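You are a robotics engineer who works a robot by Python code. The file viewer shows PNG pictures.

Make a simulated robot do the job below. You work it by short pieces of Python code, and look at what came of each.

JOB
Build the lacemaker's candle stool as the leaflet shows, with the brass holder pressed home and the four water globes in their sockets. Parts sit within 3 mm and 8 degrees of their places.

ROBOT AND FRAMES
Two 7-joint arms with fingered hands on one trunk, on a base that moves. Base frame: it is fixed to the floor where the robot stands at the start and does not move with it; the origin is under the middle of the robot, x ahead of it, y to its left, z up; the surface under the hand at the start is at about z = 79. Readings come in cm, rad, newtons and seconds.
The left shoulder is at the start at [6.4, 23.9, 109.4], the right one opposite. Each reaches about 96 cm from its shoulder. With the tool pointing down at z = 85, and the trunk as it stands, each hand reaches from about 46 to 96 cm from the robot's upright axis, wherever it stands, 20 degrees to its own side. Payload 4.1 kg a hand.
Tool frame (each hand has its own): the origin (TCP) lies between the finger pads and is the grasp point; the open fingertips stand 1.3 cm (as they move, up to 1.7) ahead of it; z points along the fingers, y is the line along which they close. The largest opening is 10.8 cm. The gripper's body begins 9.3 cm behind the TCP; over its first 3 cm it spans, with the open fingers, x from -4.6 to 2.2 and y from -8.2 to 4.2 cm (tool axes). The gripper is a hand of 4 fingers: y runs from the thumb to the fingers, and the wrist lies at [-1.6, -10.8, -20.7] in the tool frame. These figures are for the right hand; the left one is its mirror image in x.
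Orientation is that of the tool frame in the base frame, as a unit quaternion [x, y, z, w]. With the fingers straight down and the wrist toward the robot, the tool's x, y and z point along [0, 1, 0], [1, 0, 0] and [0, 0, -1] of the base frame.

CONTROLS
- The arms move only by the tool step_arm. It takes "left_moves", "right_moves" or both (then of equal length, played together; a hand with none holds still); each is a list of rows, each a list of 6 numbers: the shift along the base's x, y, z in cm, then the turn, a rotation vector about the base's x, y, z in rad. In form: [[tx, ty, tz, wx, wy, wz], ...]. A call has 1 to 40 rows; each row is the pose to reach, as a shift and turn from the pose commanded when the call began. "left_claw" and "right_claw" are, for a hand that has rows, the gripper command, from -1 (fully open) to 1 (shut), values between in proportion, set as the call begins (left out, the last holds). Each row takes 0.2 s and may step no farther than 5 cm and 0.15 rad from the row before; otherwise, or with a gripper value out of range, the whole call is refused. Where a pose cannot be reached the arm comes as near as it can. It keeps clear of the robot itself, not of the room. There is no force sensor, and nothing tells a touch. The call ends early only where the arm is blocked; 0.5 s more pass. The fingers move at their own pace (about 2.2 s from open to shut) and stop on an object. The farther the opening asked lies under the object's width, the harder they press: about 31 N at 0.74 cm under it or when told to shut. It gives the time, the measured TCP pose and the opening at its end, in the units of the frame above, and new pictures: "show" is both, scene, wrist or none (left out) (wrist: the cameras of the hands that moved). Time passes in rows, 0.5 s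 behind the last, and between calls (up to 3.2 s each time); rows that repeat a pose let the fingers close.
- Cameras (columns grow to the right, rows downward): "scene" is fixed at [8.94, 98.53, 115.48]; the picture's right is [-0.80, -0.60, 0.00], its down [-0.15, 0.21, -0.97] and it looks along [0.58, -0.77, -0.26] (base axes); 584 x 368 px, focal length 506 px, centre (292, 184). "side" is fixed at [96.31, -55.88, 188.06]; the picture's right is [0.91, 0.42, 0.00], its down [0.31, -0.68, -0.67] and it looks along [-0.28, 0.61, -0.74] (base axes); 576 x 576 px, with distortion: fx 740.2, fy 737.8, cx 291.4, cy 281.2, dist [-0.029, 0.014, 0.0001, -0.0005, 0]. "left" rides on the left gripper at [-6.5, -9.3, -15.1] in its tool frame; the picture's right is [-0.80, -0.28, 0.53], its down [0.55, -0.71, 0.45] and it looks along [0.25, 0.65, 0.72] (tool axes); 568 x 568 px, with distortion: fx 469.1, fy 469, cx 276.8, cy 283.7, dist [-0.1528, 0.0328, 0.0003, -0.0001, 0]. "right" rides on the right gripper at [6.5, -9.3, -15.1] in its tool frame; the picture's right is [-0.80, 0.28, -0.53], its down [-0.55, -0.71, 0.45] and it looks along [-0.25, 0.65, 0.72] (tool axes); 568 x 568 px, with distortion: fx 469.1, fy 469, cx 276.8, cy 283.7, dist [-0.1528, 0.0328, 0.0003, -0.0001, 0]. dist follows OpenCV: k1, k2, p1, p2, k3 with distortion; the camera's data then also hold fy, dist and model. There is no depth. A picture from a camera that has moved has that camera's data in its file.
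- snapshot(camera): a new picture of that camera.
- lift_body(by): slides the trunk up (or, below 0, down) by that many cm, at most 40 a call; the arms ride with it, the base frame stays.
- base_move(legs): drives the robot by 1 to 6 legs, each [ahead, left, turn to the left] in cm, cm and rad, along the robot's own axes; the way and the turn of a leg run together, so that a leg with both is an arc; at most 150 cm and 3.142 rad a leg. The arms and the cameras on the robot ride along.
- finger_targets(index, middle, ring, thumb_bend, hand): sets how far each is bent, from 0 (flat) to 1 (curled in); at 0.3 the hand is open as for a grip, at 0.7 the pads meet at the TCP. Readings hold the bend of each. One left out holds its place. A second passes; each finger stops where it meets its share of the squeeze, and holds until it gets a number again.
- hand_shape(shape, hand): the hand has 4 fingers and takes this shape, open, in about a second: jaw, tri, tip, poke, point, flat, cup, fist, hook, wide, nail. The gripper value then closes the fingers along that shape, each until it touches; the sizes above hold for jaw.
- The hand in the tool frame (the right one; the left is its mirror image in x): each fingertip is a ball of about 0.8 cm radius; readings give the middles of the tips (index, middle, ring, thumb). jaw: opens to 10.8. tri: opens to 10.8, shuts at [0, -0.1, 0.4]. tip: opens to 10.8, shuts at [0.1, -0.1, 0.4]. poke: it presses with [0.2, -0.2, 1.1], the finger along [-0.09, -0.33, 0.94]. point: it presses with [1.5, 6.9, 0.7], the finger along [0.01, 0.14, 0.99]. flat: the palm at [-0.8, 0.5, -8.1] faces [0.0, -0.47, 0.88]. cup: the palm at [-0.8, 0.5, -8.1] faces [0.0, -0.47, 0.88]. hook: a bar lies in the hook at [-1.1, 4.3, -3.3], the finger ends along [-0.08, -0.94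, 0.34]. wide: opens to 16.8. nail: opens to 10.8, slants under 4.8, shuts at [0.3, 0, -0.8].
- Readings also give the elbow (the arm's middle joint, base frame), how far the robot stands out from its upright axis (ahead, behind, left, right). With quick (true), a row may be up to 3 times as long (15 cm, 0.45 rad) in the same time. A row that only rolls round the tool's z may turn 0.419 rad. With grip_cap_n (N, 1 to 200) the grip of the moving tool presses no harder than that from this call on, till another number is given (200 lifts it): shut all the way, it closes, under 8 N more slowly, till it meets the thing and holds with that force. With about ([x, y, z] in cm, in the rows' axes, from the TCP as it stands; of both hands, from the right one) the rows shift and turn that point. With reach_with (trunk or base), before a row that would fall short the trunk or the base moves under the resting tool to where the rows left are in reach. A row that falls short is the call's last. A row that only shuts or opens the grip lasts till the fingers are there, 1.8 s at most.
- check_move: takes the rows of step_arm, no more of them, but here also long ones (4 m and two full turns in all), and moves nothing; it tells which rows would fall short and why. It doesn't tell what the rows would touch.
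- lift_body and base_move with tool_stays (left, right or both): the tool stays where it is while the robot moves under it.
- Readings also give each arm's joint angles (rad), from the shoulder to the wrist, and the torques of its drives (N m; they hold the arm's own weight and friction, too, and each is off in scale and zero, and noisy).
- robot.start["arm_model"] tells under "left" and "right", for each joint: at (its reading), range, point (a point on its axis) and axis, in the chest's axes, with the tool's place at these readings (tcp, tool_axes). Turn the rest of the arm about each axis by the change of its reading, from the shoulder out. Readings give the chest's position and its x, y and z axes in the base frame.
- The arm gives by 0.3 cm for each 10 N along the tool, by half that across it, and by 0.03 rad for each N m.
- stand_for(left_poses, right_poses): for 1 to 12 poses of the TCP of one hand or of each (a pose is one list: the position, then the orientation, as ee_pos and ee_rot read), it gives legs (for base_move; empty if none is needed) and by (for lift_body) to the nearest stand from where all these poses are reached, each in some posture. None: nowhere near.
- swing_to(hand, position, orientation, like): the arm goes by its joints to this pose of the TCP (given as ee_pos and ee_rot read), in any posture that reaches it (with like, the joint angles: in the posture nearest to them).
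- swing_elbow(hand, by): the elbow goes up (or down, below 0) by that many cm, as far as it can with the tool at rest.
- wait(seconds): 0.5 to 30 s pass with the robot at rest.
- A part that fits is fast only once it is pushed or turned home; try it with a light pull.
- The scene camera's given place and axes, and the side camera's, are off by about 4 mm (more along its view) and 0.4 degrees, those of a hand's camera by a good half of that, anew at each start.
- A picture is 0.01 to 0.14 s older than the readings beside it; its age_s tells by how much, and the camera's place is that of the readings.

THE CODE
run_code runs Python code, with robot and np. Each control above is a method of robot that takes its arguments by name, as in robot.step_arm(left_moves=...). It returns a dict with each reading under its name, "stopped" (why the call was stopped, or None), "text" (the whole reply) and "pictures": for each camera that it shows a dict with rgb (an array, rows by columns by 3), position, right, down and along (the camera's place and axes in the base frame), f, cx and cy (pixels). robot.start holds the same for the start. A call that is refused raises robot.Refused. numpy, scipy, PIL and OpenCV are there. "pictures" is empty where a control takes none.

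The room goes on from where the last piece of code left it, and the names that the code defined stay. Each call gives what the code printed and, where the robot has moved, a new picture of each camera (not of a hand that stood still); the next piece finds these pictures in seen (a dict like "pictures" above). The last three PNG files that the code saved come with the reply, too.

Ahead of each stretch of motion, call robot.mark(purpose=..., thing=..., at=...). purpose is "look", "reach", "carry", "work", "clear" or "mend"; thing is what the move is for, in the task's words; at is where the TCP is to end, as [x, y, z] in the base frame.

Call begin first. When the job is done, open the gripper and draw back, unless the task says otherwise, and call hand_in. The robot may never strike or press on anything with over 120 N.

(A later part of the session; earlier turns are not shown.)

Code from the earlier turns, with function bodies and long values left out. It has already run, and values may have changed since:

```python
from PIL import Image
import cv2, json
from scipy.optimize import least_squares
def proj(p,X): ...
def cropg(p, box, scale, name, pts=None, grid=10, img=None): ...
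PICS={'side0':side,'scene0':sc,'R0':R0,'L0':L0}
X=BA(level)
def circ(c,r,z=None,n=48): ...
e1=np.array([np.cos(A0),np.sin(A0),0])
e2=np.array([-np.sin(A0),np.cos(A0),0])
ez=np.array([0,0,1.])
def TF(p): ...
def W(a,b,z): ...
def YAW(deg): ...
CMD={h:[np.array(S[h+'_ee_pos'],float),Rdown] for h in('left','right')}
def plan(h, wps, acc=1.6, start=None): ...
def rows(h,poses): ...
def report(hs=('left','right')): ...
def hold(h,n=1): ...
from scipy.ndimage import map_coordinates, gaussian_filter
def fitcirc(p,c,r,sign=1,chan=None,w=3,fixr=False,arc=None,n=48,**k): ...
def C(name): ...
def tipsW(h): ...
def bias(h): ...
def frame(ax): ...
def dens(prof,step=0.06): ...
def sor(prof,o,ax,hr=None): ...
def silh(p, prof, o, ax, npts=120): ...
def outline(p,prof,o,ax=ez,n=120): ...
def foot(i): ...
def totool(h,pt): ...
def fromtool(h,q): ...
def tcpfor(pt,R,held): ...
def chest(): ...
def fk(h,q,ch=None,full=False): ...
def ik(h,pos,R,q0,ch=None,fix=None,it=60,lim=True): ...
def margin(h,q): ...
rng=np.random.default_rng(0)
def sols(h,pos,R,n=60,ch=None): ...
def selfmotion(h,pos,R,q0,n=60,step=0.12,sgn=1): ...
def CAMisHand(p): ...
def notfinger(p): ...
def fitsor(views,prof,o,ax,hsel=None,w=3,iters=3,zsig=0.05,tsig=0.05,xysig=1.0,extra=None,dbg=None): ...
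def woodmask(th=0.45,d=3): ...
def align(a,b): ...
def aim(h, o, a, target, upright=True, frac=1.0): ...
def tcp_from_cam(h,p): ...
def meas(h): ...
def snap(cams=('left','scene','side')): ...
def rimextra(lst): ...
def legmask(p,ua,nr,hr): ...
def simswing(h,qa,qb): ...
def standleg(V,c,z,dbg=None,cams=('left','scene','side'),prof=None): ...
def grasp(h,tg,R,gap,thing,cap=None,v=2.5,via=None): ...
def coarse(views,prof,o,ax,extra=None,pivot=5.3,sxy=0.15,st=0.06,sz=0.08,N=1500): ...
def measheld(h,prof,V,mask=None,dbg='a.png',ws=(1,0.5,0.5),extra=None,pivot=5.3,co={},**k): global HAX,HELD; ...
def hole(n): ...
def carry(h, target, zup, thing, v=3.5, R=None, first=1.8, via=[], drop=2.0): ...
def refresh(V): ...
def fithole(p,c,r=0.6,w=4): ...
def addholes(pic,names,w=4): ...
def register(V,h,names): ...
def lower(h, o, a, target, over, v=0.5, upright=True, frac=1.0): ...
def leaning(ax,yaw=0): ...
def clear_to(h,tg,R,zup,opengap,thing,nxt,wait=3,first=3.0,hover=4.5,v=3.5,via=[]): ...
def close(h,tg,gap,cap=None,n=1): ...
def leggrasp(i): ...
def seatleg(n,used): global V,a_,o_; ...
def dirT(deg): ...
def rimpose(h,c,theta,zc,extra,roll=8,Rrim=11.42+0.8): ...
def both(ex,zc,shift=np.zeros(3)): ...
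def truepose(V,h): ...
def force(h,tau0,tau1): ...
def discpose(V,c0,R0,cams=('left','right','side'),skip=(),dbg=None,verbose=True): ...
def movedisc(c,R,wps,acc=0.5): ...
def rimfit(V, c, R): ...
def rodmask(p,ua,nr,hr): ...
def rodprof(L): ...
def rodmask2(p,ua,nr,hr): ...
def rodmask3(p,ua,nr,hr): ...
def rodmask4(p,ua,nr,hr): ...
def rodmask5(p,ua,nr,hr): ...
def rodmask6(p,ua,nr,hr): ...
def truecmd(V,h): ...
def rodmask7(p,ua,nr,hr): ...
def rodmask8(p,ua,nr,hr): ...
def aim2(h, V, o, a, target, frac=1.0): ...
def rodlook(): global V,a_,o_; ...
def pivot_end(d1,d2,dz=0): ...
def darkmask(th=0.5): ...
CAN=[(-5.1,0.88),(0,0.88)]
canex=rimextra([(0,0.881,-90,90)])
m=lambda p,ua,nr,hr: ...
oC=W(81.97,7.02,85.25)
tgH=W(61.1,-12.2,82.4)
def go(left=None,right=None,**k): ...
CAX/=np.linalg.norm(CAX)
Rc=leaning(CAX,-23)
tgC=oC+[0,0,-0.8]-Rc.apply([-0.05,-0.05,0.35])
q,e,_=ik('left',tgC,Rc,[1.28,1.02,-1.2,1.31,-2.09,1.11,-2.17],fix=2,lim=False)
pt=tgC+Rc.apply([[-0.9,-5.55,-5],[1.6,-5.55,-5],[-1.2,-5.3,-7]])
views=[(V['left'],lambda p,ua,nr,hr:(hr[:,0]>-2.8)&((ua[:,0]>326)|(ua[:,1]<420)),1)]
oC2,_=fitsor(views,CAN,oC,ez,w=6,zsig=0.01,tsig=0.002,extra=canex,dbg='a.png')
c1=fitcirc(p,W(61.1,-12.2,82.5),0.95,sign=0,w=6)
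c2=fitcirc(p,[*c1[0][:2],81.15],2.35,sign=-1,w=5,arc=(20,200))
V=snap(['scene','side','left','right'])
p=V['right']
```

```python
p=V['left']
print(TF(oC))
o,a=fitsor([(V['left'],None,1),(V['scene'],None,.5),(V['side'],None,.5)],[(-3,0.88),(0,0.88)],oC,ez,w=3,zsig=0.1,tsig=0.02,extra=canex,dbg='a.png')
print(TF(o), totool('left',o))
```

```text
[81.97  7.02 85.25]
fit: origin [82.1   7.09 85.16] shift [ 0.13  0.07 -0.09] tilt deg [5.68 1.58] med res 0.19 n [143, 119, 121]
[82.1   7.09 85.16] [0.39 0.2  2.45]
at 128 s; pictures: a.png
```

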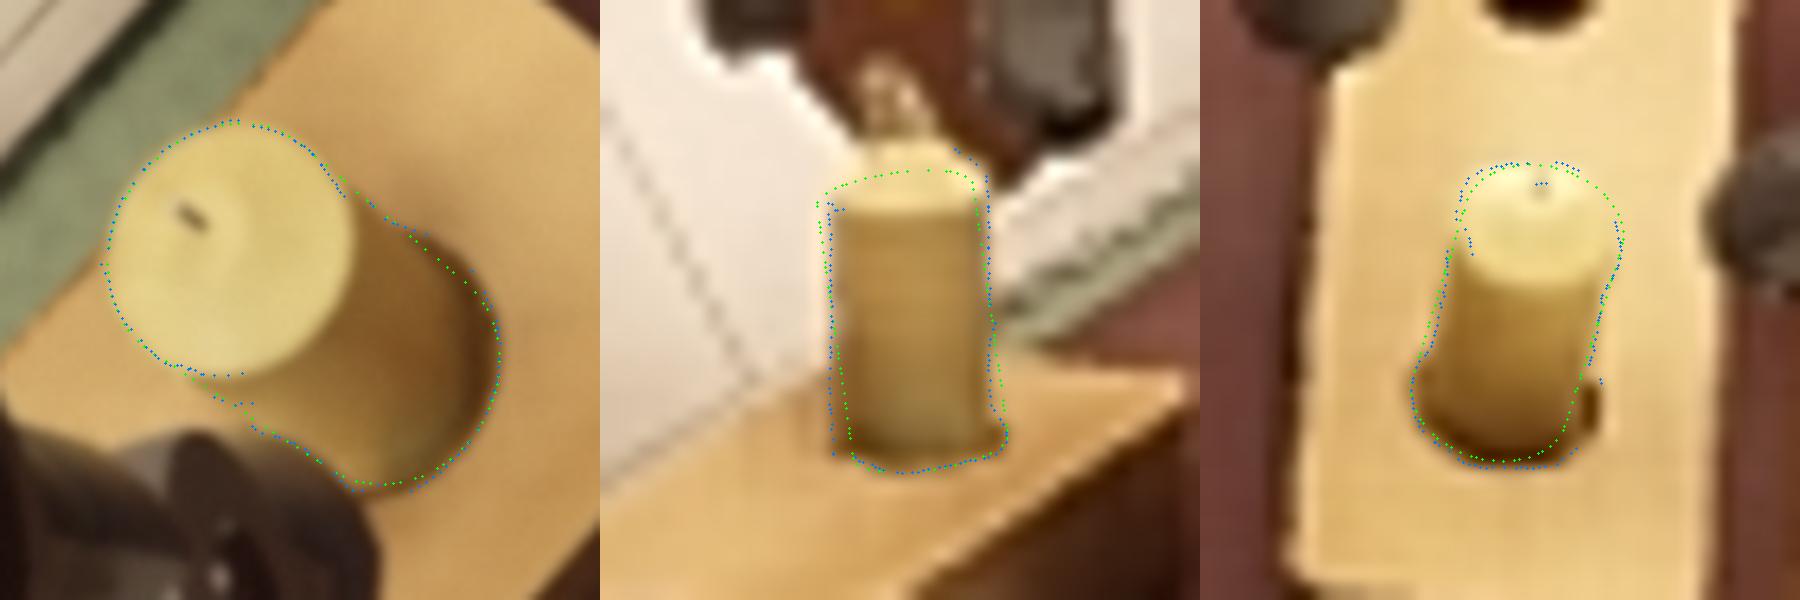

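```python
tgH=W(61.25,-12.1,82.4)
robot.mark(purpose='reach',thing='brass holder',at=[float(v) for v in W(61.05,-12.17,82.45)])
go(right=plan('right',[(tgH,None,1.0)]),left=plan('left',[(tgC,Rc,1.0)]))
V=snap(['left','right','side','scene'])
report()
print(totool('right',W(61.14,-12.17,82.0)),totool('left',W(82.0,7.05,84.4)))
Image.fromarray(np.hstack([V['left']['rgb'],V['right']['rgb']])).save('hands.png')
```

```text
t 129.1 rows 4
left table [82.05  7.12 84.65] err [-0.02  0.03 -0.14] rot err deg [ 0.03  0.1  -0.12] gap 3.93
   tips [[-0.02, 2.76, 0.37], [0.89, -0.39, -5.16], [2.65, -0.77, -5.99], [0.15, -2.7, 0.29]] torq [25.8, 11.66, 9.69, 0.18, 1.03, -0.78, -0.04]
right table [ 61.09 -12.12  82.45] err [-0.16 -0.02  0.05] rot err deg [ 0.09  0.08 -0.05] gap 4.43
   tips [[0.86, 3.07, 0.53], [-0.89, 3.03, 0.44], [-2.71, -0.69, -5.97], [-0.28, -3.13, 0.35]] torq [26.01, 9.45, 9.99, -0.51, -0.02, -0.53, 0.11]
left table [82.    7.08 84.79] err [-0.07 -0.    0.01] rot err deg [ 0.03  0.3  -0.25] gap 3.93
   tips [[-0.02, 2.76, 0.37], [0.89, -0.39, -5.16], [2.65, -0.77, -5.99], [0.15, -2.7, 0.29]] torq [25.8, 11.66, 9.69, 0.18, 1.03, -0.78, -0.04]
right table [ 61.22 -12.21  82.6 ] err [-0.03 -0.11  0.2 ] rot err deg [ 0.11  0.07 -0.18] gap 4.43
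   tips [[0.86, 3.07, 0.53], [-0.89, 3.03, 0.44], [-2.71, -0.69, -5.97], [-0.28, -3.13, 0.35]] torq [26.01, 9.45, 9.99, -0.51, -0.02, -0.53, 0.11]
[ 0.05 -0.08  0.6 ] [0.03 0.04 0.39]
at 129 s; pictures: scene, right, left, side, hands.png
```

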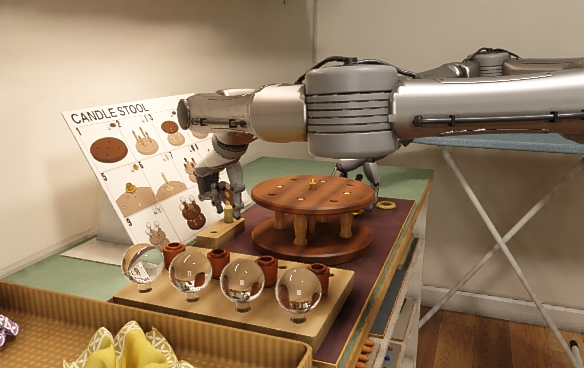

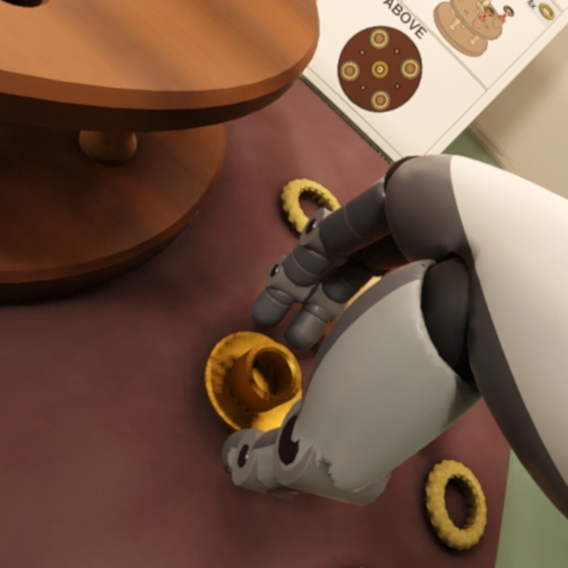

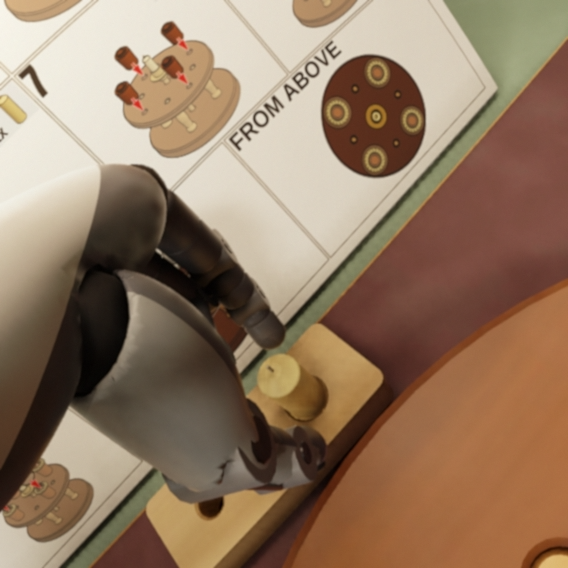

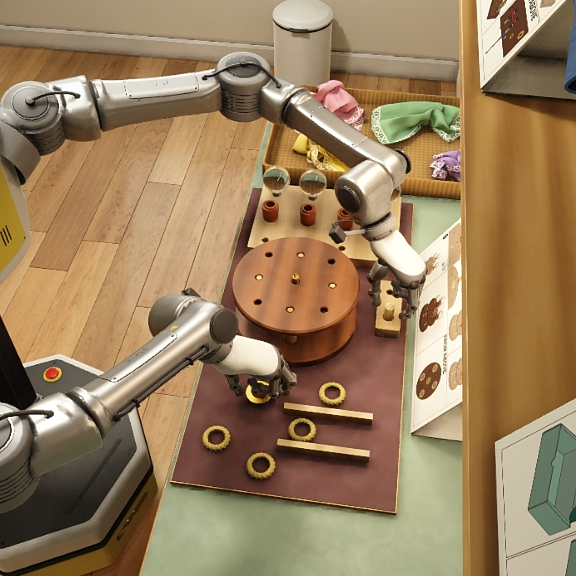

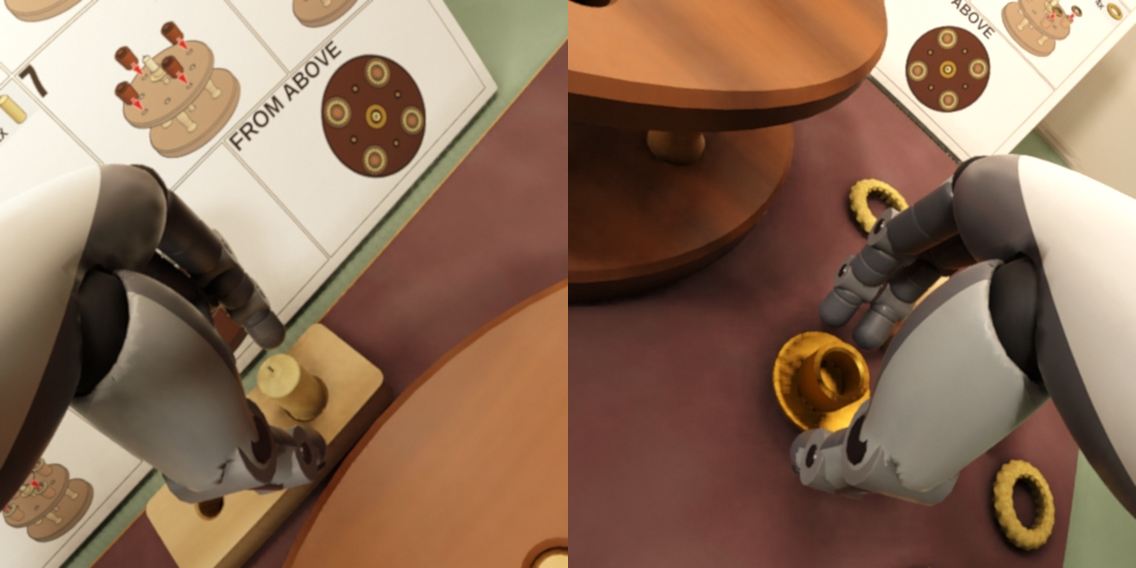

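```python
go(right=[(CMD['right'][0]+[0,0,-0.08],CMD['right'][1])],left=hold('left',1),lgap=0,rgap=0,cap=16)
V=snap(['left','right','side','scene'])
report()
a=cropg(V['right'],(170,280,370,480),4.4,None);b=cropg(V['left'],(190,290,390,490),4.4,None)
Image.fromarray(np.hstack([b,a])).save('hands.png')
```

```text
t 131.0 rows 1
left table [82.04  7.08 84.66] err [-0.03 -0.01 -0.13] rot err deg [ 0.07 -0.01 -0.28] gap 1.24
   tips [[-0.15, 1.4, 0.43], [0.92, -0.41, -5.8], [2.68, -0.72, -6.69], [0.0, -1.4, 0.32]] torq [25.78, 12.51, 9.83, -0.11, 1.14, -0.58, -0.05]
right table [ 61.13 -12.13  82.5 ] err [-0.12 -0.03  0.18] rot err deg [ 0.16 -0.01 -0.05] gap 2.33
   tips [[1.1, 1.77, 0.5], [-0.93, 2.21, 0.39], [-2.67, -0.74, -6.55], [-0.15, -2.17, 0.32]] torq [24.12, 7.31, 8.62, -0.11, 0.11, -0.24, 0.07]
left table [81.98  7.04 84.81] err [-0.09 -0.04  0.02] rot err deg [ 0.02  0.25 -0.26] gap 1.24
   tips [[-0.15, 1.4, 0.43], [0.92, -0.41, -5.8], [2.68, -0.72, -6.69], [0.0, -1.4, 0.32]] torq [25.78, 12.51, 9.83, -0.11, 1.14, -0.58, -0.05]
right table [ 61.26 -12.21  82.65] err [ 0.01 -0.11  0.33] rot err deg [ 0.15 -0.01 -0.23] gap 2.33
   tips [[1.1, 1.77, 0.5], [-0.93, 2.21, 0.39], [-2.67, -0.74, -6.55], [-0.15, -2.17, 0.32]] torq [24.12, 7.31, 8.62, -0.11, 0.11, -0.24, 0.07]
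at 131 s; pictures: scene, right, left, side, hands.png
```

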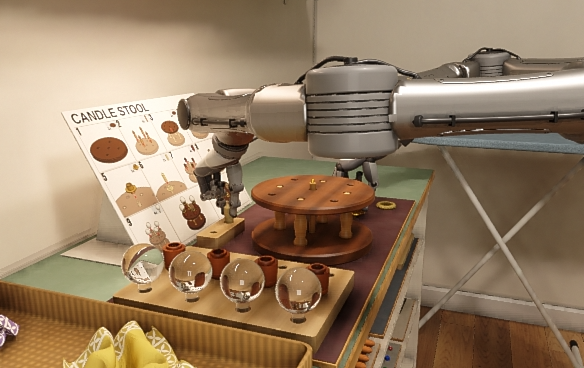

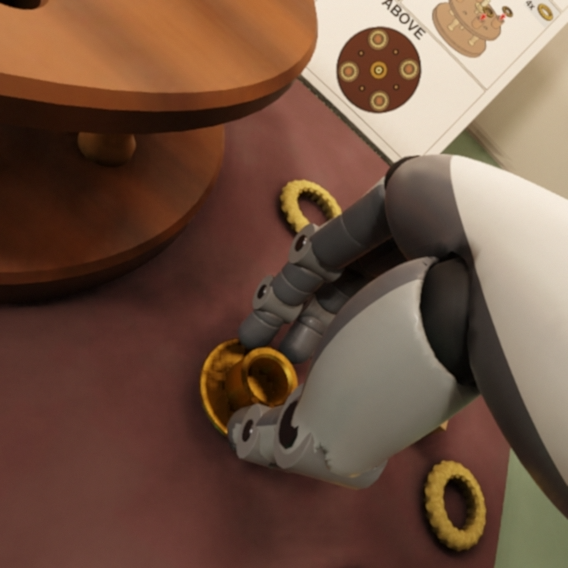

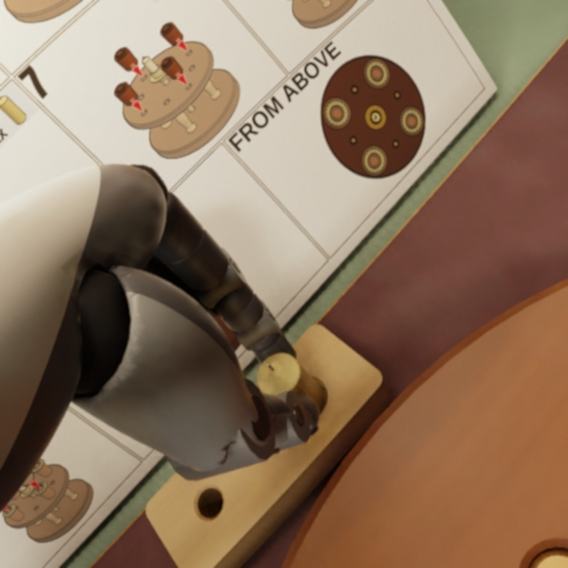

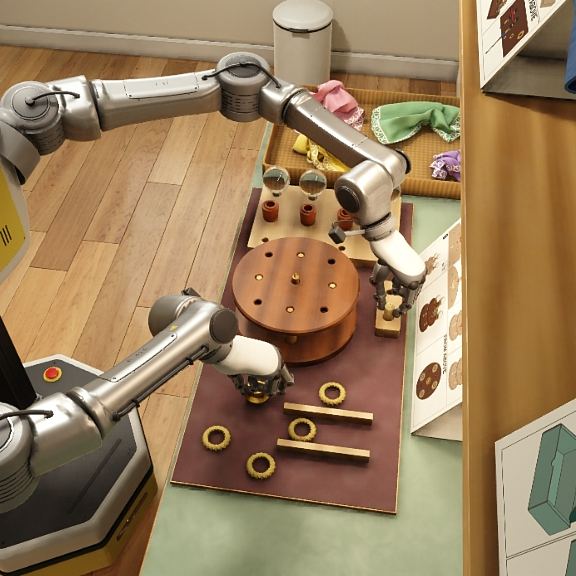

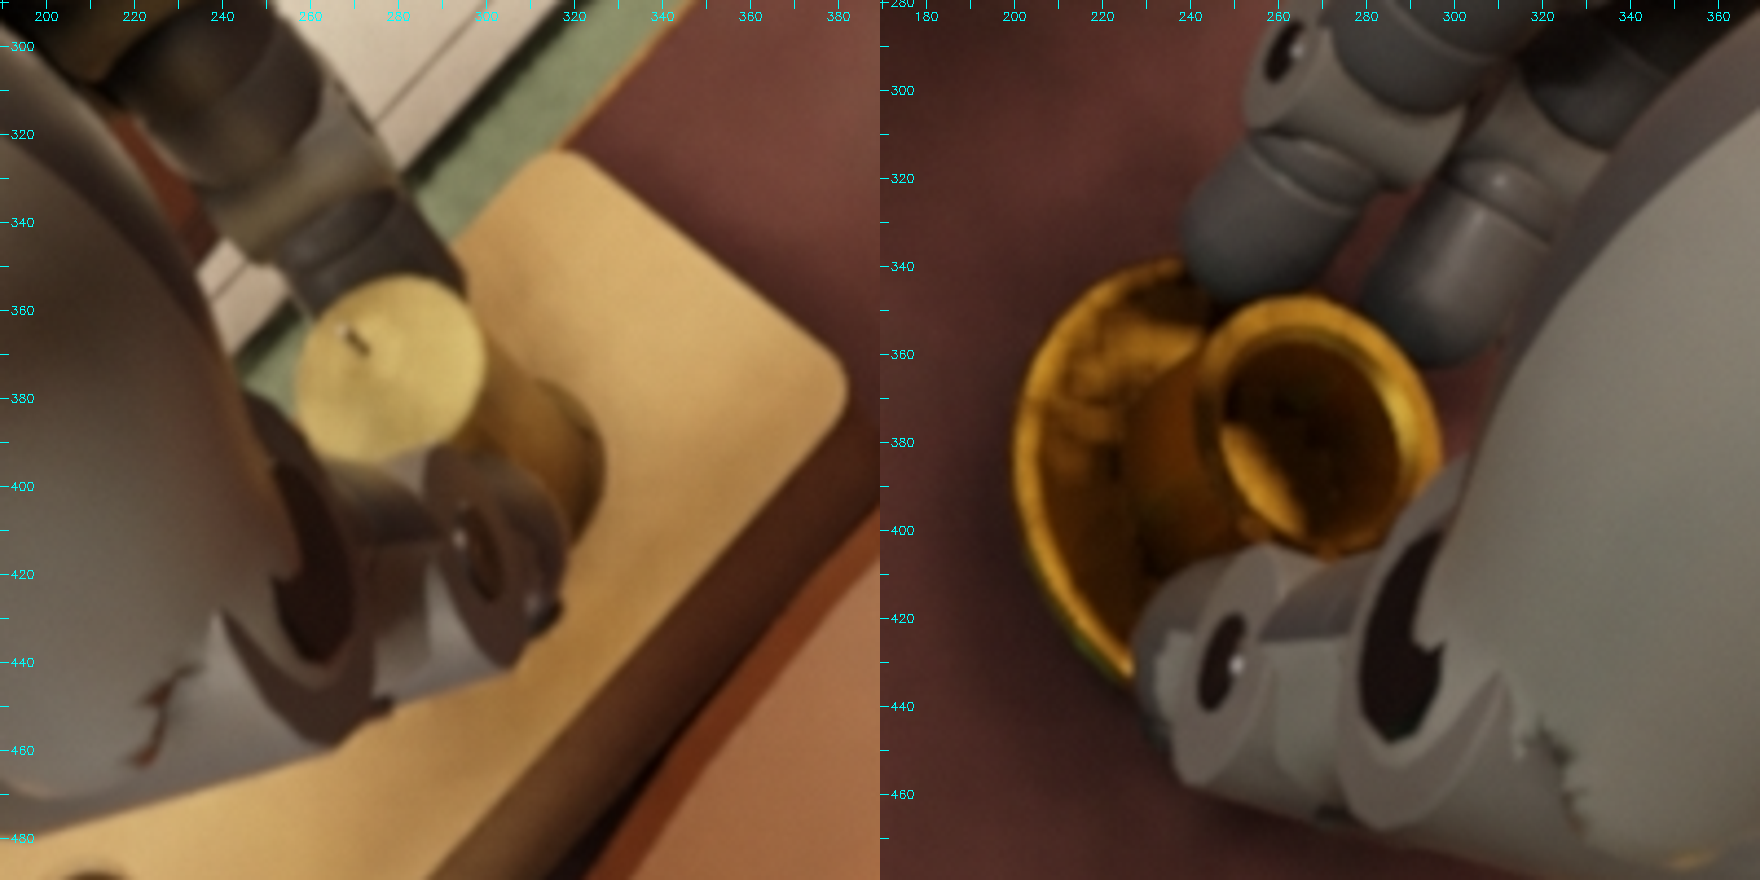

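```python
Image.fromarray(np.hstack([cropg(V['side'],(232,360,292,420),12,None),cropg(V['scene'],(335,175,395,235),12,None)])).save('a.png')
```

```text
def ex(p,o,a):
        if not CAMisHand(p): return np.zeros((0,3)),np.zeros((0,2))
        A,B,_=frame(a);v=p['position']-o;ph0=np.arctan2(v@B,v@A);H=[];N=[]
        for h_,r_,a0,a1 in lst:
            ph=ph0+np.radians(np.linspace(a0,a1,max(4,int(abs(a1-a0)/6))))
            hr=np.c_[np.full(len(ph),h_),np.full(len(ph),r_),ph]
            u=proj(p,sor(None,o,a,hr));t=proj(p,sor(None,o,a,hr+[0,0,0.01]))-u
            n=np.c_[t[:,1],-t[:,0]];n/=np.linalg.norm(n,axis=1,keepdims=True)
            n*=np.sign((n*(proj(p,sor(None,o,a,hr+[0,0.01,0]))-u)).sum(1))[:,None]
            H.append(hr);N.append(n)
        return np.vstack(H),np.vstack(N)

at 131 s; pictures: a.png
```

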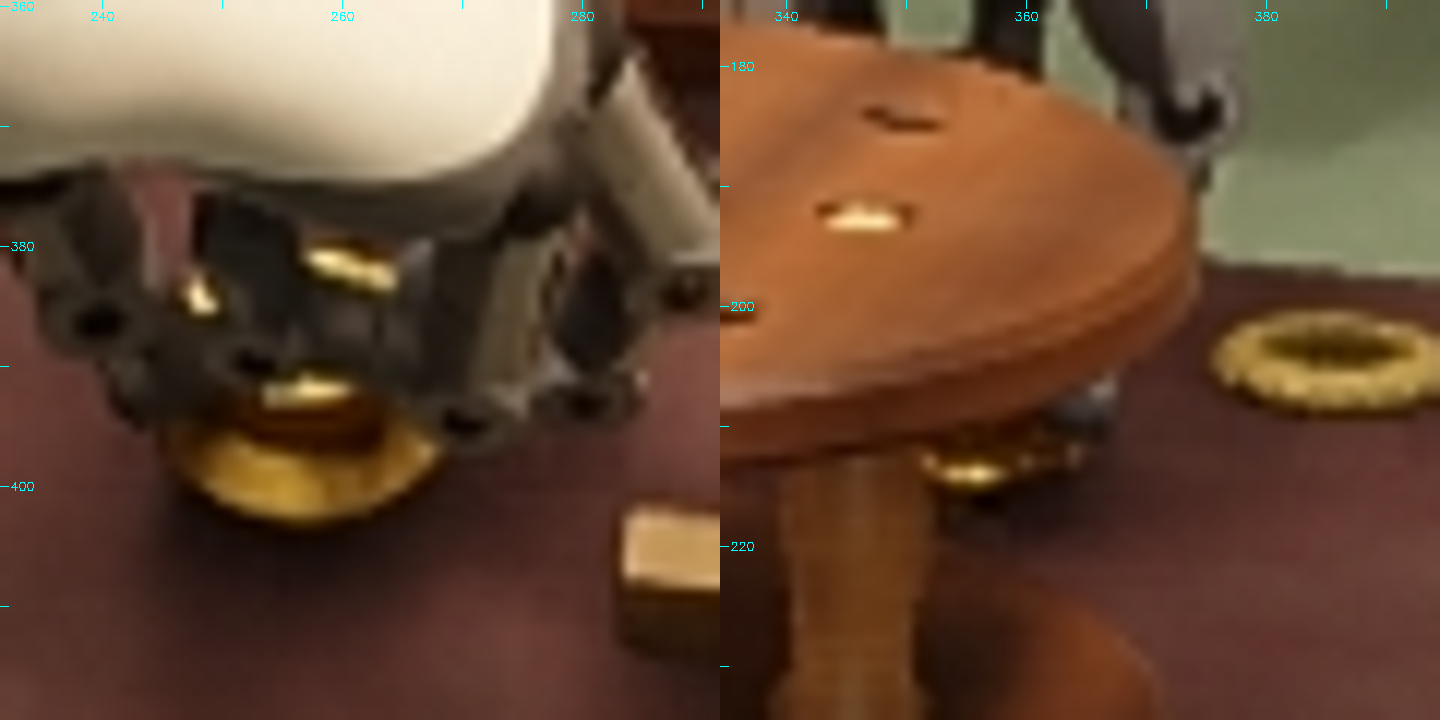

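```python
def fitrims(p,circles,o,ax,w=5,iters=4,zsig=0.3,tsig=0.3,mask=None,dbg=None,xysig=1.0,quiet=False):
    # circles: (h,r,sign) ; sign=+1 brighter outward, -1 darker outward, 0 any
    o0=np.array(o,float);ax0=np.array(ax,float)/np.linalg.norm(ax);x=np.zeros(5)
    def pose(x): a=ax0+x[3]*e1+x[4]*e2;return o0+x[:3],a/np.linalg.norm(a)
    G=[gaussian_filter(p['rgb'][...,k].astype(float),0.8) for k in range(3)]
    ph=np.linspace(0,2*np.pi,60,endpoint=False)
    hr=np.vstack([np.c_[np.full(60,c[0]),np.full(60,c[1]),ph] for c in circles]);sg=np.repeat([c[2] for c in circles],60)
    for it in range(iters):
        oo,aa=pose(x);u=proj(p,sor(None,oo,aa,hr));t=proj(p,sor(None,oo,aa,hr+[0,0,0.01]))-u
        n=np.c_[t[:,1],-t[:,0]];n/=np.linalg.norm(n,axis=1,keepdims=True)
        n*=np.sign((n*(proj(p,sor(None,oo,aa,hr+[0,0.01,0]))-u)).sum(1))[:,None]
        ww=w if it==0 else max(2,w/(it+1));s=np.arange(-ww,ww+.01,0.1);q=u[:,None]+n[:,None]*s[None,:,None]
        pr=np.stack([map_coordinates(g,[q[...,1],q[...,0]],order=3,mode='nearest') for g in G],-1);d=np.gradient(pr,axis=1)*10
        e=np.where(sg[:,None]==0,np.linalg.norm(d,axis=-1),sg[:,None]*(d@np.array([.7,.6,-.3])))
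        k=e.argmax(1);st=e.max(1);ok=(k>0)&(k<len(s)-1)&(st>3)
        if mask is not None: ok&=mask(p,u,n,hr)
        tg=u+n*s[k][:,None];wt=np.sqrt(np.clip(st/15,0,1))*ok
        f=lambda x: np.r_[((proj(p,sor(None,*pose(x),hr))-tg)*n).sum(1)*wt,x/np.array([xysig,xysig,zsig,tsig,tsig])]
        r=least_squares(f,x,loss='cauchy',f_scale=0.5);x=r.x
    oo,aa=pose(x)
    if not quiet: print('rims: origin',TF(oo),'tilt',np.degrees(TF(aa)[:2]),'res',np.median(np.abs(r.fun[:-5][ok])).round(2),'n',ok.sum(),[round(float(np.median(r.fun[:-5][i*60:i*60+60][ok[i*60:i*60+60]])),2) if ok[i*60:i*60+60].any() else None for i in range(len(circles))])
    if dbg:
        u=proj(p,sor(None,oo,aa,hr));c=(u.min(0)+u.max(0))/2;hw=int((u.max(0)-u.min(0)).max()*0.65)+6
        box=(int(c[0])-hw,int(c[1])-hw,int(c[0])+hw,int(c[1])+hw);sc_=900/(2*hw)
        im=cropg(p,box,sc_,None,u,grid=10)
        for q in tg[ok]: cv2.circle(im,(int((q[0]-box[0]+.5)*sc_),int((q[1]-box[1]+.5)*sc_)),2,(0,120,255),-1)
        Image.fromarray(im).save(dbg)
    return oo,aa
HC=[(2.76,1.305,-1),(2.76,1.04,1),(1.33,2.305,-1),(1.33,2.09,1)]
print([k for k in PICS][-14:])
def boxmask(polys):
    def m(p,u,n,hr):
        ok=np.ones(len(u),bool)
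        for P_ in polys:
            P_=np.array(P_,np.float32);ok&=np.array([cv2.pointPolygonTest(P_,(float(a),float(b)),False)<0 for a,b in u])
        return ok
    return m
p=V['right']
m=boxmask([[(224,440),(236,414),(256,408),(280,412),(296,392),(330,392),(330,480),(224,480)]])
def holmask(m):
    def mm(p,u,n,hr):
        ok=m(p,u,n,hr)
        return ok
    return mm
o1,a1=fitrims(p,HC[:2],W(61.14,-12.17,79.82),ez,w=5,mask=m,dbg='a.png')
m2=boxmask([[(224,440),(236,414),(256,408),(280,412),(296,392),(330,392),(330,480),(224,480)]])
def m3(p,u,n,hr): return m2(p,u,n,hr)&((hr[:,0]>2)|(u[:,0]<236))
for tl in (0,0.1,-0.1):
    o2,a2=fitrims(p,HC,W(61.14,-12.17+0.2,79.82),ez-0.1*e2+tl*e1,w=5,mask=m3,dbg='b.png')
```

```text
['scene57', 'side57', 'scene58', 'side58', 'L58', 'R58', 'L59', 'R59', 'side59', 'scene59', 'L60', 'R60', 'side60', 'scene60']
rims: origin [ 61.03 -12.38  79.78] tilt [3.38 1.5 ] res 0.2 n 71 [-0.11, 0.09]
rims: origin [ 60.94 -12.26  80.  ] tilt [0.95 0.43] res 0.2 n 108 [0.01, 0.0, 0.28, -0.22]
rims: origin [ 60.79 -12.22  79.92] tilt [ 8.37 -1.36] res 0.53 n 114 [0.08, 0.24, -0.13, -0.79]
rims: origin [ 60.94 -12.26  80.  ] tilt [0.85 0.39] res 0.2 n 108 [0.0, -0.0, 0.29, -0.23]
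at 131 s; pictures: a.png, b.png
```

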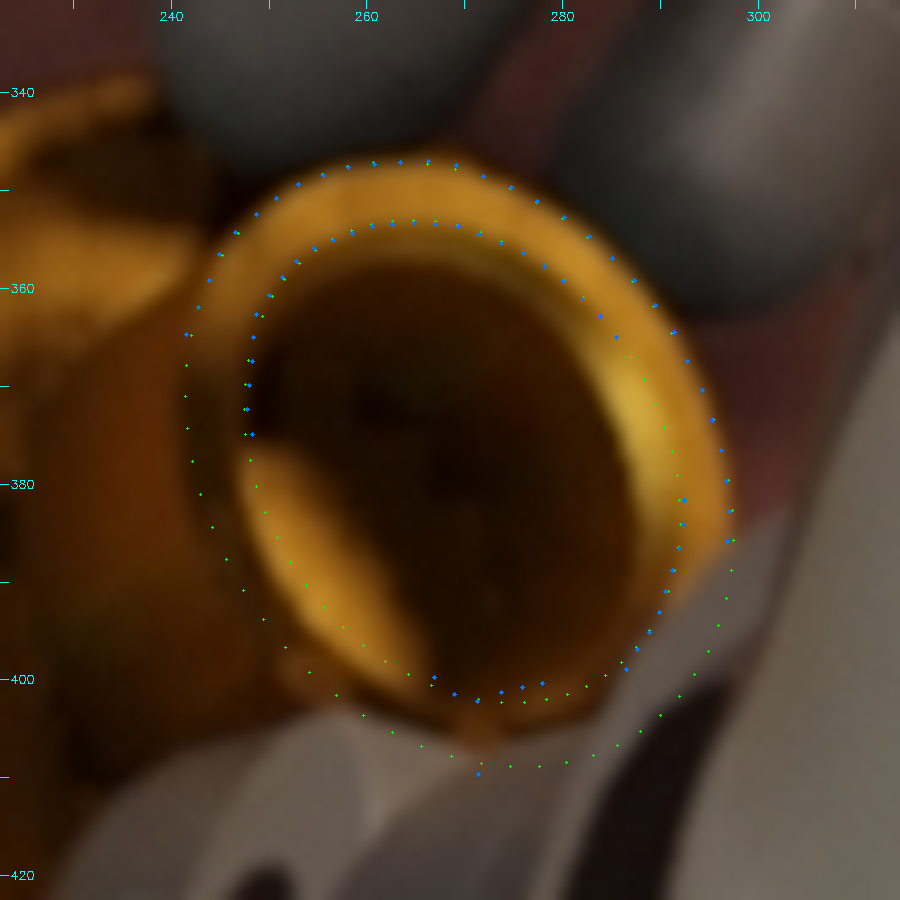

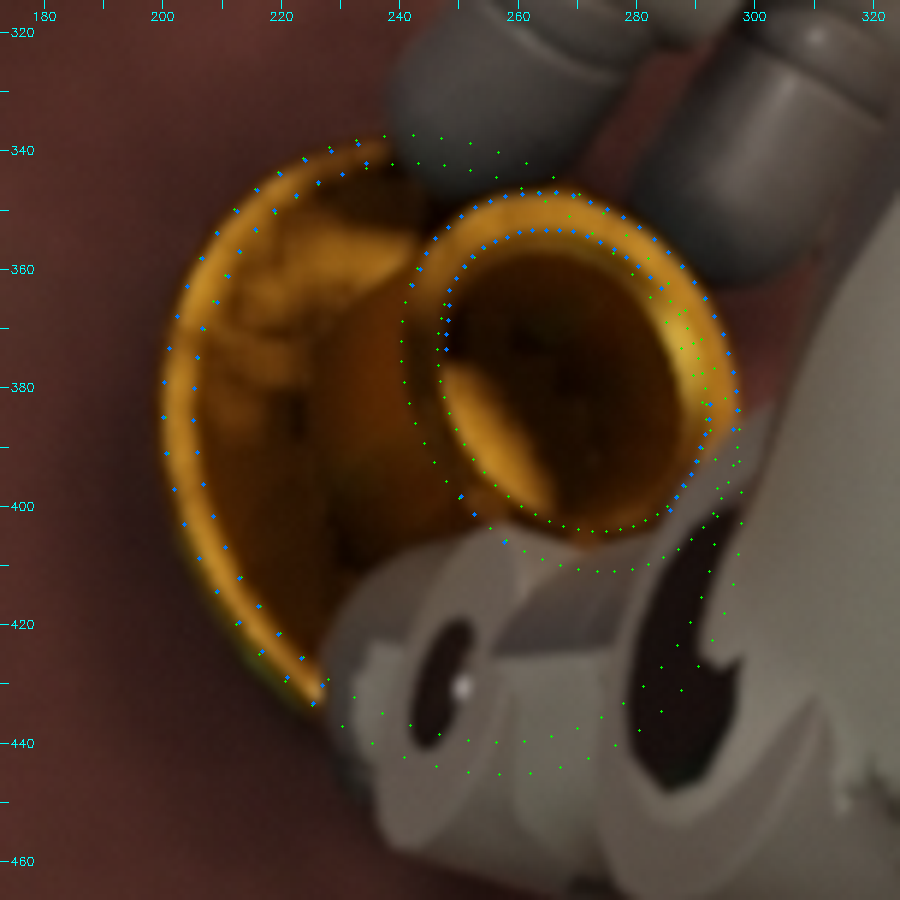

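```python
r=robot.snapshot(camera='right');print(r.get('right_fingertips'),r.get('right_finger_gap'))
robot.mark(purpose='carry',thing='brass holder',at=[float(v) for v in W(64.77,5.97,93.5)])
go(right=[(CMD['right'][0]+[0,0,0.3]+0.1*e1*0,CMD['right'][1])]*2)
V=snap(['right']);report(['right'])
o2,a2=fitrims(V['right'],HC,W(61.0,-12.22,79.9),ez,w=5,mask=m3,dbg='b.png');print(totool('right',o2))
```

```text
None None
t 131.9 rows 2
right table [ 61.07 -12.05  82.68] err [-0.18  0.05  0.06] rot err deg [ 0.09  0.08 -0.05] gap 2.05
   tips [[1.09, 1.98, 0.6], [-1.01, 1.56, 0.14], [-2.67, -0.51, -7.02], [-0.06, -1.95, 0.32]] torq [24.89, 8.71, 9.34, 0.19, -0.11, -0.5, 0.04]
right table [ 61.2  -12.13  82.84] err [-0.05 -0.03  0.22] rot err deg [ 0.04  0.04 -0.17] gap 2.05
   tips [[1.09, 1.98, 0.6], [-1.01, 1.56, 0.14], [-2.67, -0.51, -7.02], [-0.06, -1.95, 0.32]] torq [24.89, 8.71, 9.34, 0.19, -0.11, -0.5, 0.04]
rims: origin [ 61.73 -12.11  79.3 ] tilt [-2.88 -3.47] res 0.25 n 93 [-0.19, 0.04, 0.07, 0.12]
[-0.07  0.53  3.54]
at 132 s; pictures: scene, side, b.png
```

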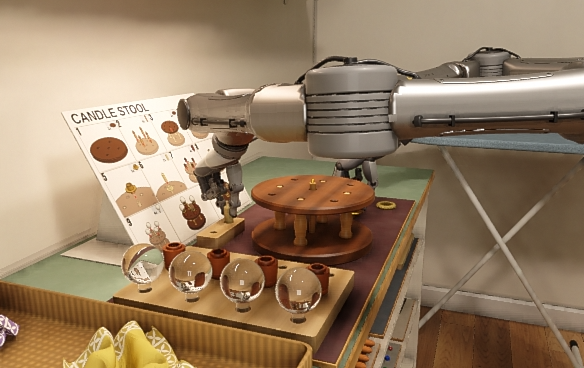

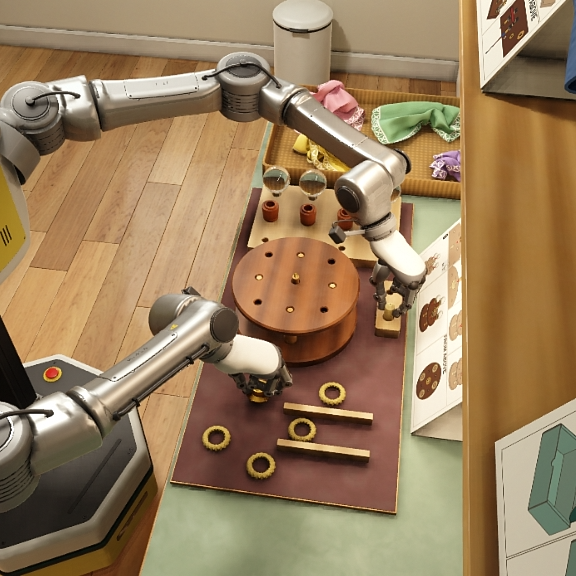

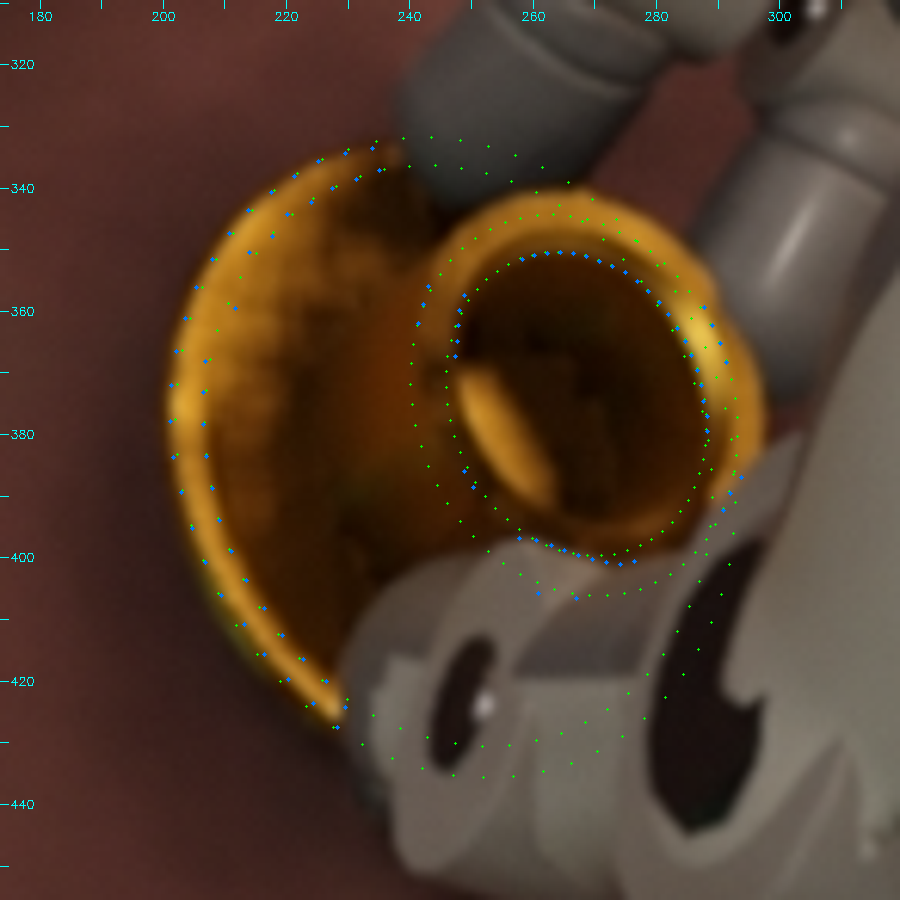

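```python
def rimcoarse(p,circles,o,ax,mask=None,sxy=0.2,sz=0.1,st=0.06,pivot=2.0,N=2500):
    img=np.log(p['rgb'].astype(float)@np.array([.55,.45,0])+25)
    gx=gaussian_filter(img,1.2,order=(0,1)).astype(np.float32);gy=gaussian_filter(img,1.2,order=(1,0)).astype(np.float32)
    ph=np.linspace(0,2*np.pi,48,endpoint=False)
    hr=np.vstack([np.c_[np.full(48,c[0]),np.full(48,c[1]),ph] for c in circles]);sg=np.repeat([c[2] for c in circles],48)
    o=np.array(o,float);ax=np.array(ax,float)/np.linalg.norm(ax)
    u=proj(p,sor(None,o,ax,hr));t=proj(p,sor(None,o,ax,hr+[0,0,0.01]))-u
    n=np.c_[t[:,1],-t[:,0]];n/=np.linalg.norm(n,axis=1,keepdims=True)
    n*=np.sign((n*(proj(p,sor(None,o,ax,hr+[0,0.01,0]))-u)).sum(1))[:,None]
    ok=mask(p,u,n,hr) if mask else np.ones(len(u),bool);hr,n,sg=hr[ok],n[ok],sg[ok]
    def pose(x):
        a=ax+x[3]*e1+x[4]*e2;a/=np.linalg.norm(a);return o+pivot*ax+x[:3]-pivot*a,a
    sd=np.array([sxy,sxy,sz,st,st])
    def score(xs):
        uv=proj(p,np.vstack([sor(None,*pose(x),hr) for x in xs])).astype(np.float32).reshape(len(xs),-1,2)
        g=cv2.remap(gx,uv[...,0],uv[...,1],cv2.INTER_LINEAR)*n[:,0]+cv2.remap(gy,uv[...,0],uv[...,1],cv2.INTER_LINEAR)*n[:,1]
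        g=np.where(sg==0,np.abs(g),g*sg)
        return np.sqrt(np.clip(g,0,0.3)).sum(1)-0.25*((xs/sd)**2).sum(1)
    xs=rng.normal(size=(N,5))*sd
    for it in range(6):
        s=score(xs);el=xs[np.argsort(-s)[:40]]
        xs=np.r_[el,el[rng.integers(0,40,500)]+rng.normal(size=(500,5))*sd*0.35*0.7**it]
    return pose(el[0])
mA=boxmask([[(224,436),(236,408),(256,400),(280,402),(296,384),(330,384),(330,480),(224,480)]])
def m3(p,u,n,hr): return mA(p,u,n,hr)&((hr[:,0]>2)|(u[:,0]<236))
o,a=rimcoarse(V['right'],HC,W(61.15,-12.17,80.0),ez,m3)
o2,a2=fitrims(V['right'],HC,o,a,w=2,mask=m3,dbg='b.png');print(totool('right',o2),totool('right',o2+2.2*a2))
# earlier, ungripped picture at the grasp pose
pp=C('R59');o,a=rimcoarse(pp,HC,W(61.15,-12.17,79.85),ez,None);fitrims(pp,HC,o,a,w=2,dbg='a.png')
pp=C('R58');o,a=rimcoarse(pp,HC,W(61.15,-12.17,79.85),ez,None);fitrims(pp,HC,o,a,w=2)
```

```text
rims: origin [ 61.06 -12.09  80.18] tilt [3.17 1.18] res 0.2 n 109 [0.1, -0.0, 0.14, -0.16]
[ 0.07 -0.12  2.66] [0.09 0.   0.46]
rims: origin [ 61.25 -12.2   80.02] tilt [ 0.7  -0.66] res 0.26 n 145 [0.08, -0.1, 0.06, -0.1]
rims: origin [ 61.15 -12.18  79.82] tilt [-0.12 -0.01] res 0.12 n 189 [0.01, -0.01, 0.0, 0.2]
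at 132 s; pictures: b.png, a.png
```

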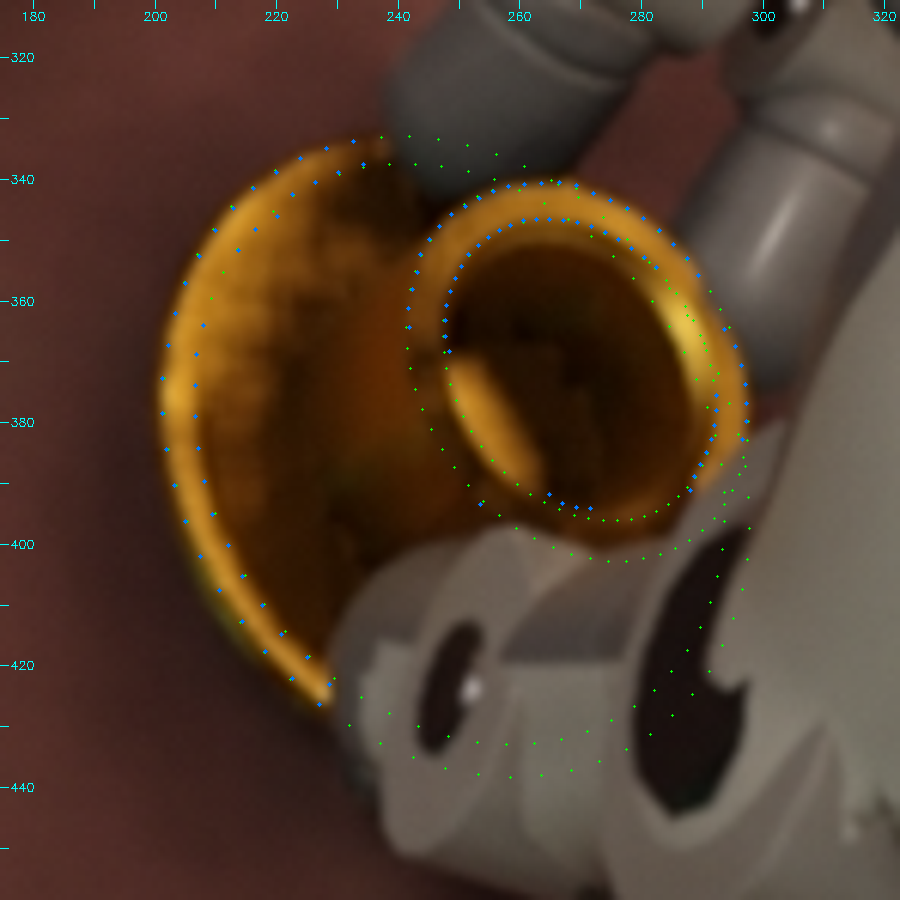

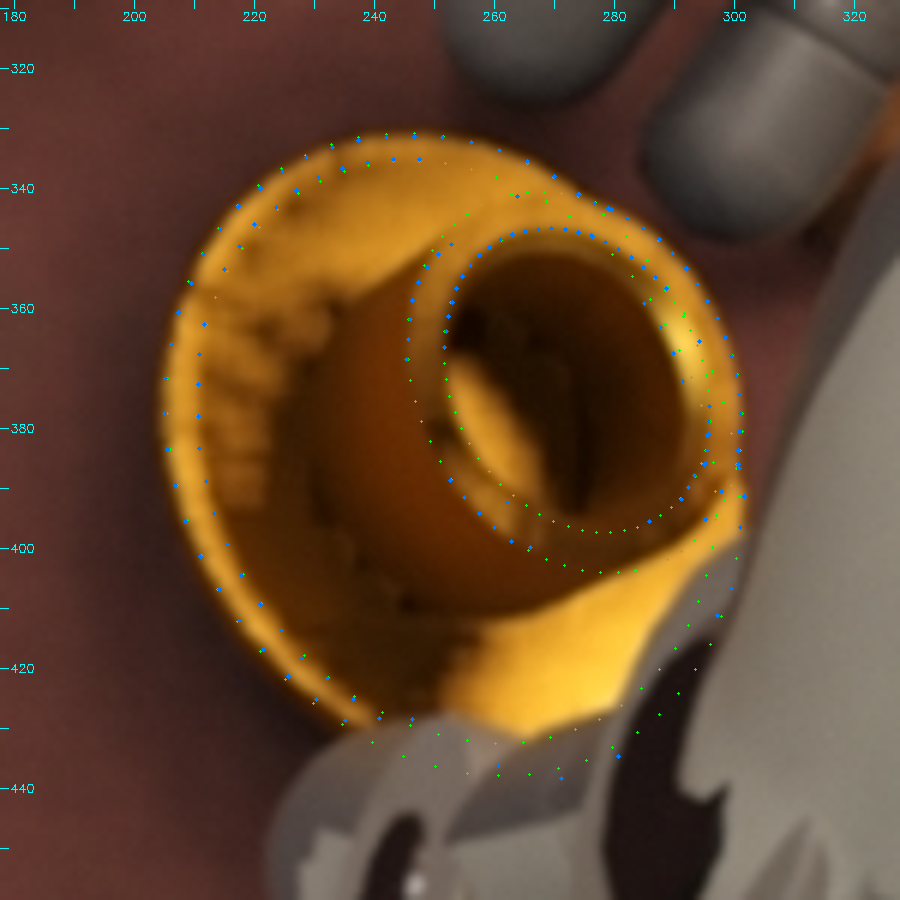

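```python
HELD=totool('right',o2);HAX=meas('right')[1].inv().apply(a2)
R=YAW(10);R=align(R.apply(HAX),ez)*R
pin=W(64.77,5.97,92.5)
tp=pin+[0,0,1.6]-R.apply(HELD)
p0,r0=CMD['right']
pr=plan('right',[(p0+[0,0,1.2],r0,1.0,0),(np.array([p0[0],p0[1],97.0]),r0,3.2,4),(np.array([tp[0],tp[1],97.6]),R,3.2,2),(tp,R,1.5)])
q0,rl=CMD['left']
Rw=leaning(CAX,0);wl=W(77,25,96.5)
pl=plan('left',[(q0+[0,0,2.6],rl,1.1,0),(np.array([q0[0],q0[1],95.5])-1.0*e1,rl,3.8,4),(wl,Rw,4.0)])
print(len(pr),len(pl))
pr=hold('right',max(0,len(pl)-len(pr)))+pr if len(pl)>len(pr) else pr
for a_,b_ in zip(pr,pl+[pl[-1]]*9): print(TF(a_[0]),TF(b_[0]))
print(robot.check_move(left_moves=rows('left',pl+[pl[-1]]*(len(pr)-len(pl))),right_moves=rows('right',pr))['text'])
```

```text
13 12
[ 61.25 -12.1   83.5 ] [82.07  7.08 85.69]
[ 61.25 -12.1   84.8 ] [82.07  7.08 86.71]
[ 61.25 -12.1   87.46] [82.02  7.08 87.8 ]
[ 61.25 -12.1   90.54] [81.75  7.08 89.95]
[ 61.26 -12.07  93.62] [81.29  7.32 93.26]
[ 61.5  -10.81  96.32] [80.53  9.53 95.47]
[62.06 -7.95 97.14] [79.71 13.09 95.84]
[62.65 -4.92 97.24] [78.89 16.69 96.04]
[63.24 -1.9  97.34] [78.11 20.12 96.23]
[63.83  1.12 97.44] [77.53 22.68 96.37]
[64.37  3.87 97.53] [77.16 24.31 96.46]
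[64.71  5.61 97.44] [77.  25.  96.5]
[64.76  5.87 96.76] [77.  25.  96.5]
every row is in reach
left fingertips at the last pose, as now bent (base frame): [[68.1, 46.0, 96.1], [66.3, 47.4, 102.6], [65.6, 49.2, 103.2], [65.4, 45.3, 96.3]]
right fingertips at the last pose, as now bent (base frame): [[61.6, 25.8, 96.4], [62.2, 23.8, 96.7], [60.7, 21.0, 103.9], [58.6, 23.0, 96.4]]
at 132 s; pictures: scene, side
```

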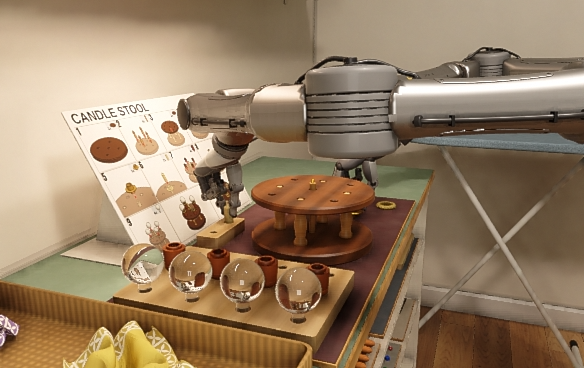

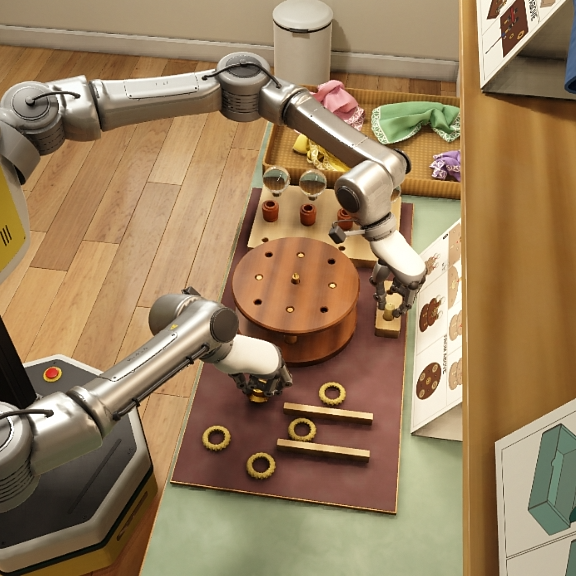

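```python
robot.mark(purpose='carry',thing='brass holder',at=[float(v) for v in tp-[0,0,2.4]])
go(left=pl,right=pr)
V=snap(['left','right','side','scene']);report()
register(V,'right',['s0','s2','s6','s8'])
truecmd(V,'right')
```

```text
t 135.0 rows 13
left table [76.97 24.94 96.52] err [-0.03 -0.06  0.02] rot err deg [-0.19 -0.21 -0.29] gap 1.27
   tips [[-0.15, 1.4, 0.43], [0.93, -0.34, -6.27], [2.69, -0.48, -7.11], [0.0, -1.4, 0.32]] torq [19.08, 11.01, 10.17, -1.83, 0.94, -0.62, -0.13]
right table [64.66  5.91 96.77] err [-0.1   0.04  0.01] rot err deg [ 0.05 -0.19 -0.11] gap 2.04
   tips [[1.09, 1.98, 0.6], [-1.01, 1.56, 0.14], [-2.67, -0.51, -7.02], [-0.06, -1.95, 0.32]] torq [24.44, 12.4, 9.29, -2.42, -0.13, -0.46, 0.09]
left table [76.95 25.04 96.61] err [-0.05  0.04  0.11] rot err deg [-0.32  0.05 -0.36] gap 1.27
   tips [[-0.15, 1.4, 0.43], [0.93, -0.34, -6.27], [2.69, -0.48, -7.11], [0.0, -1.4, 0.32]] torq [19.08, 11.01, 10.17, -1.83, 0.94, -0.62, -0.13]
right table [64.86  5.76 96.77] err [ 0.1  -0.11  0.  ] rot err deg [-0.16 -0.13 -0.2 ] gap 2.04
   tips [[1.09, 1.98, 0.6], [-1.01, 1.56, 0.14], [-2.67, -0.51, -7.02], [-0.06, -1.95, 0.32]] torq [24.44, 12.4, 9.29, -2.42, -0.13, -0.46, 0.09]
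registered on ['s0', 's2'] [-0.09  0.05 -0.08] [0.01 0.08 0.03] res 0.6
right true-cmd [-0.03 -0.04 -0.03] [-0.14 -0.07 -0.15] read-cmd [ 0.1  -0.11  0.  ]
at 135 s; pictures: scene, right, left, side
```

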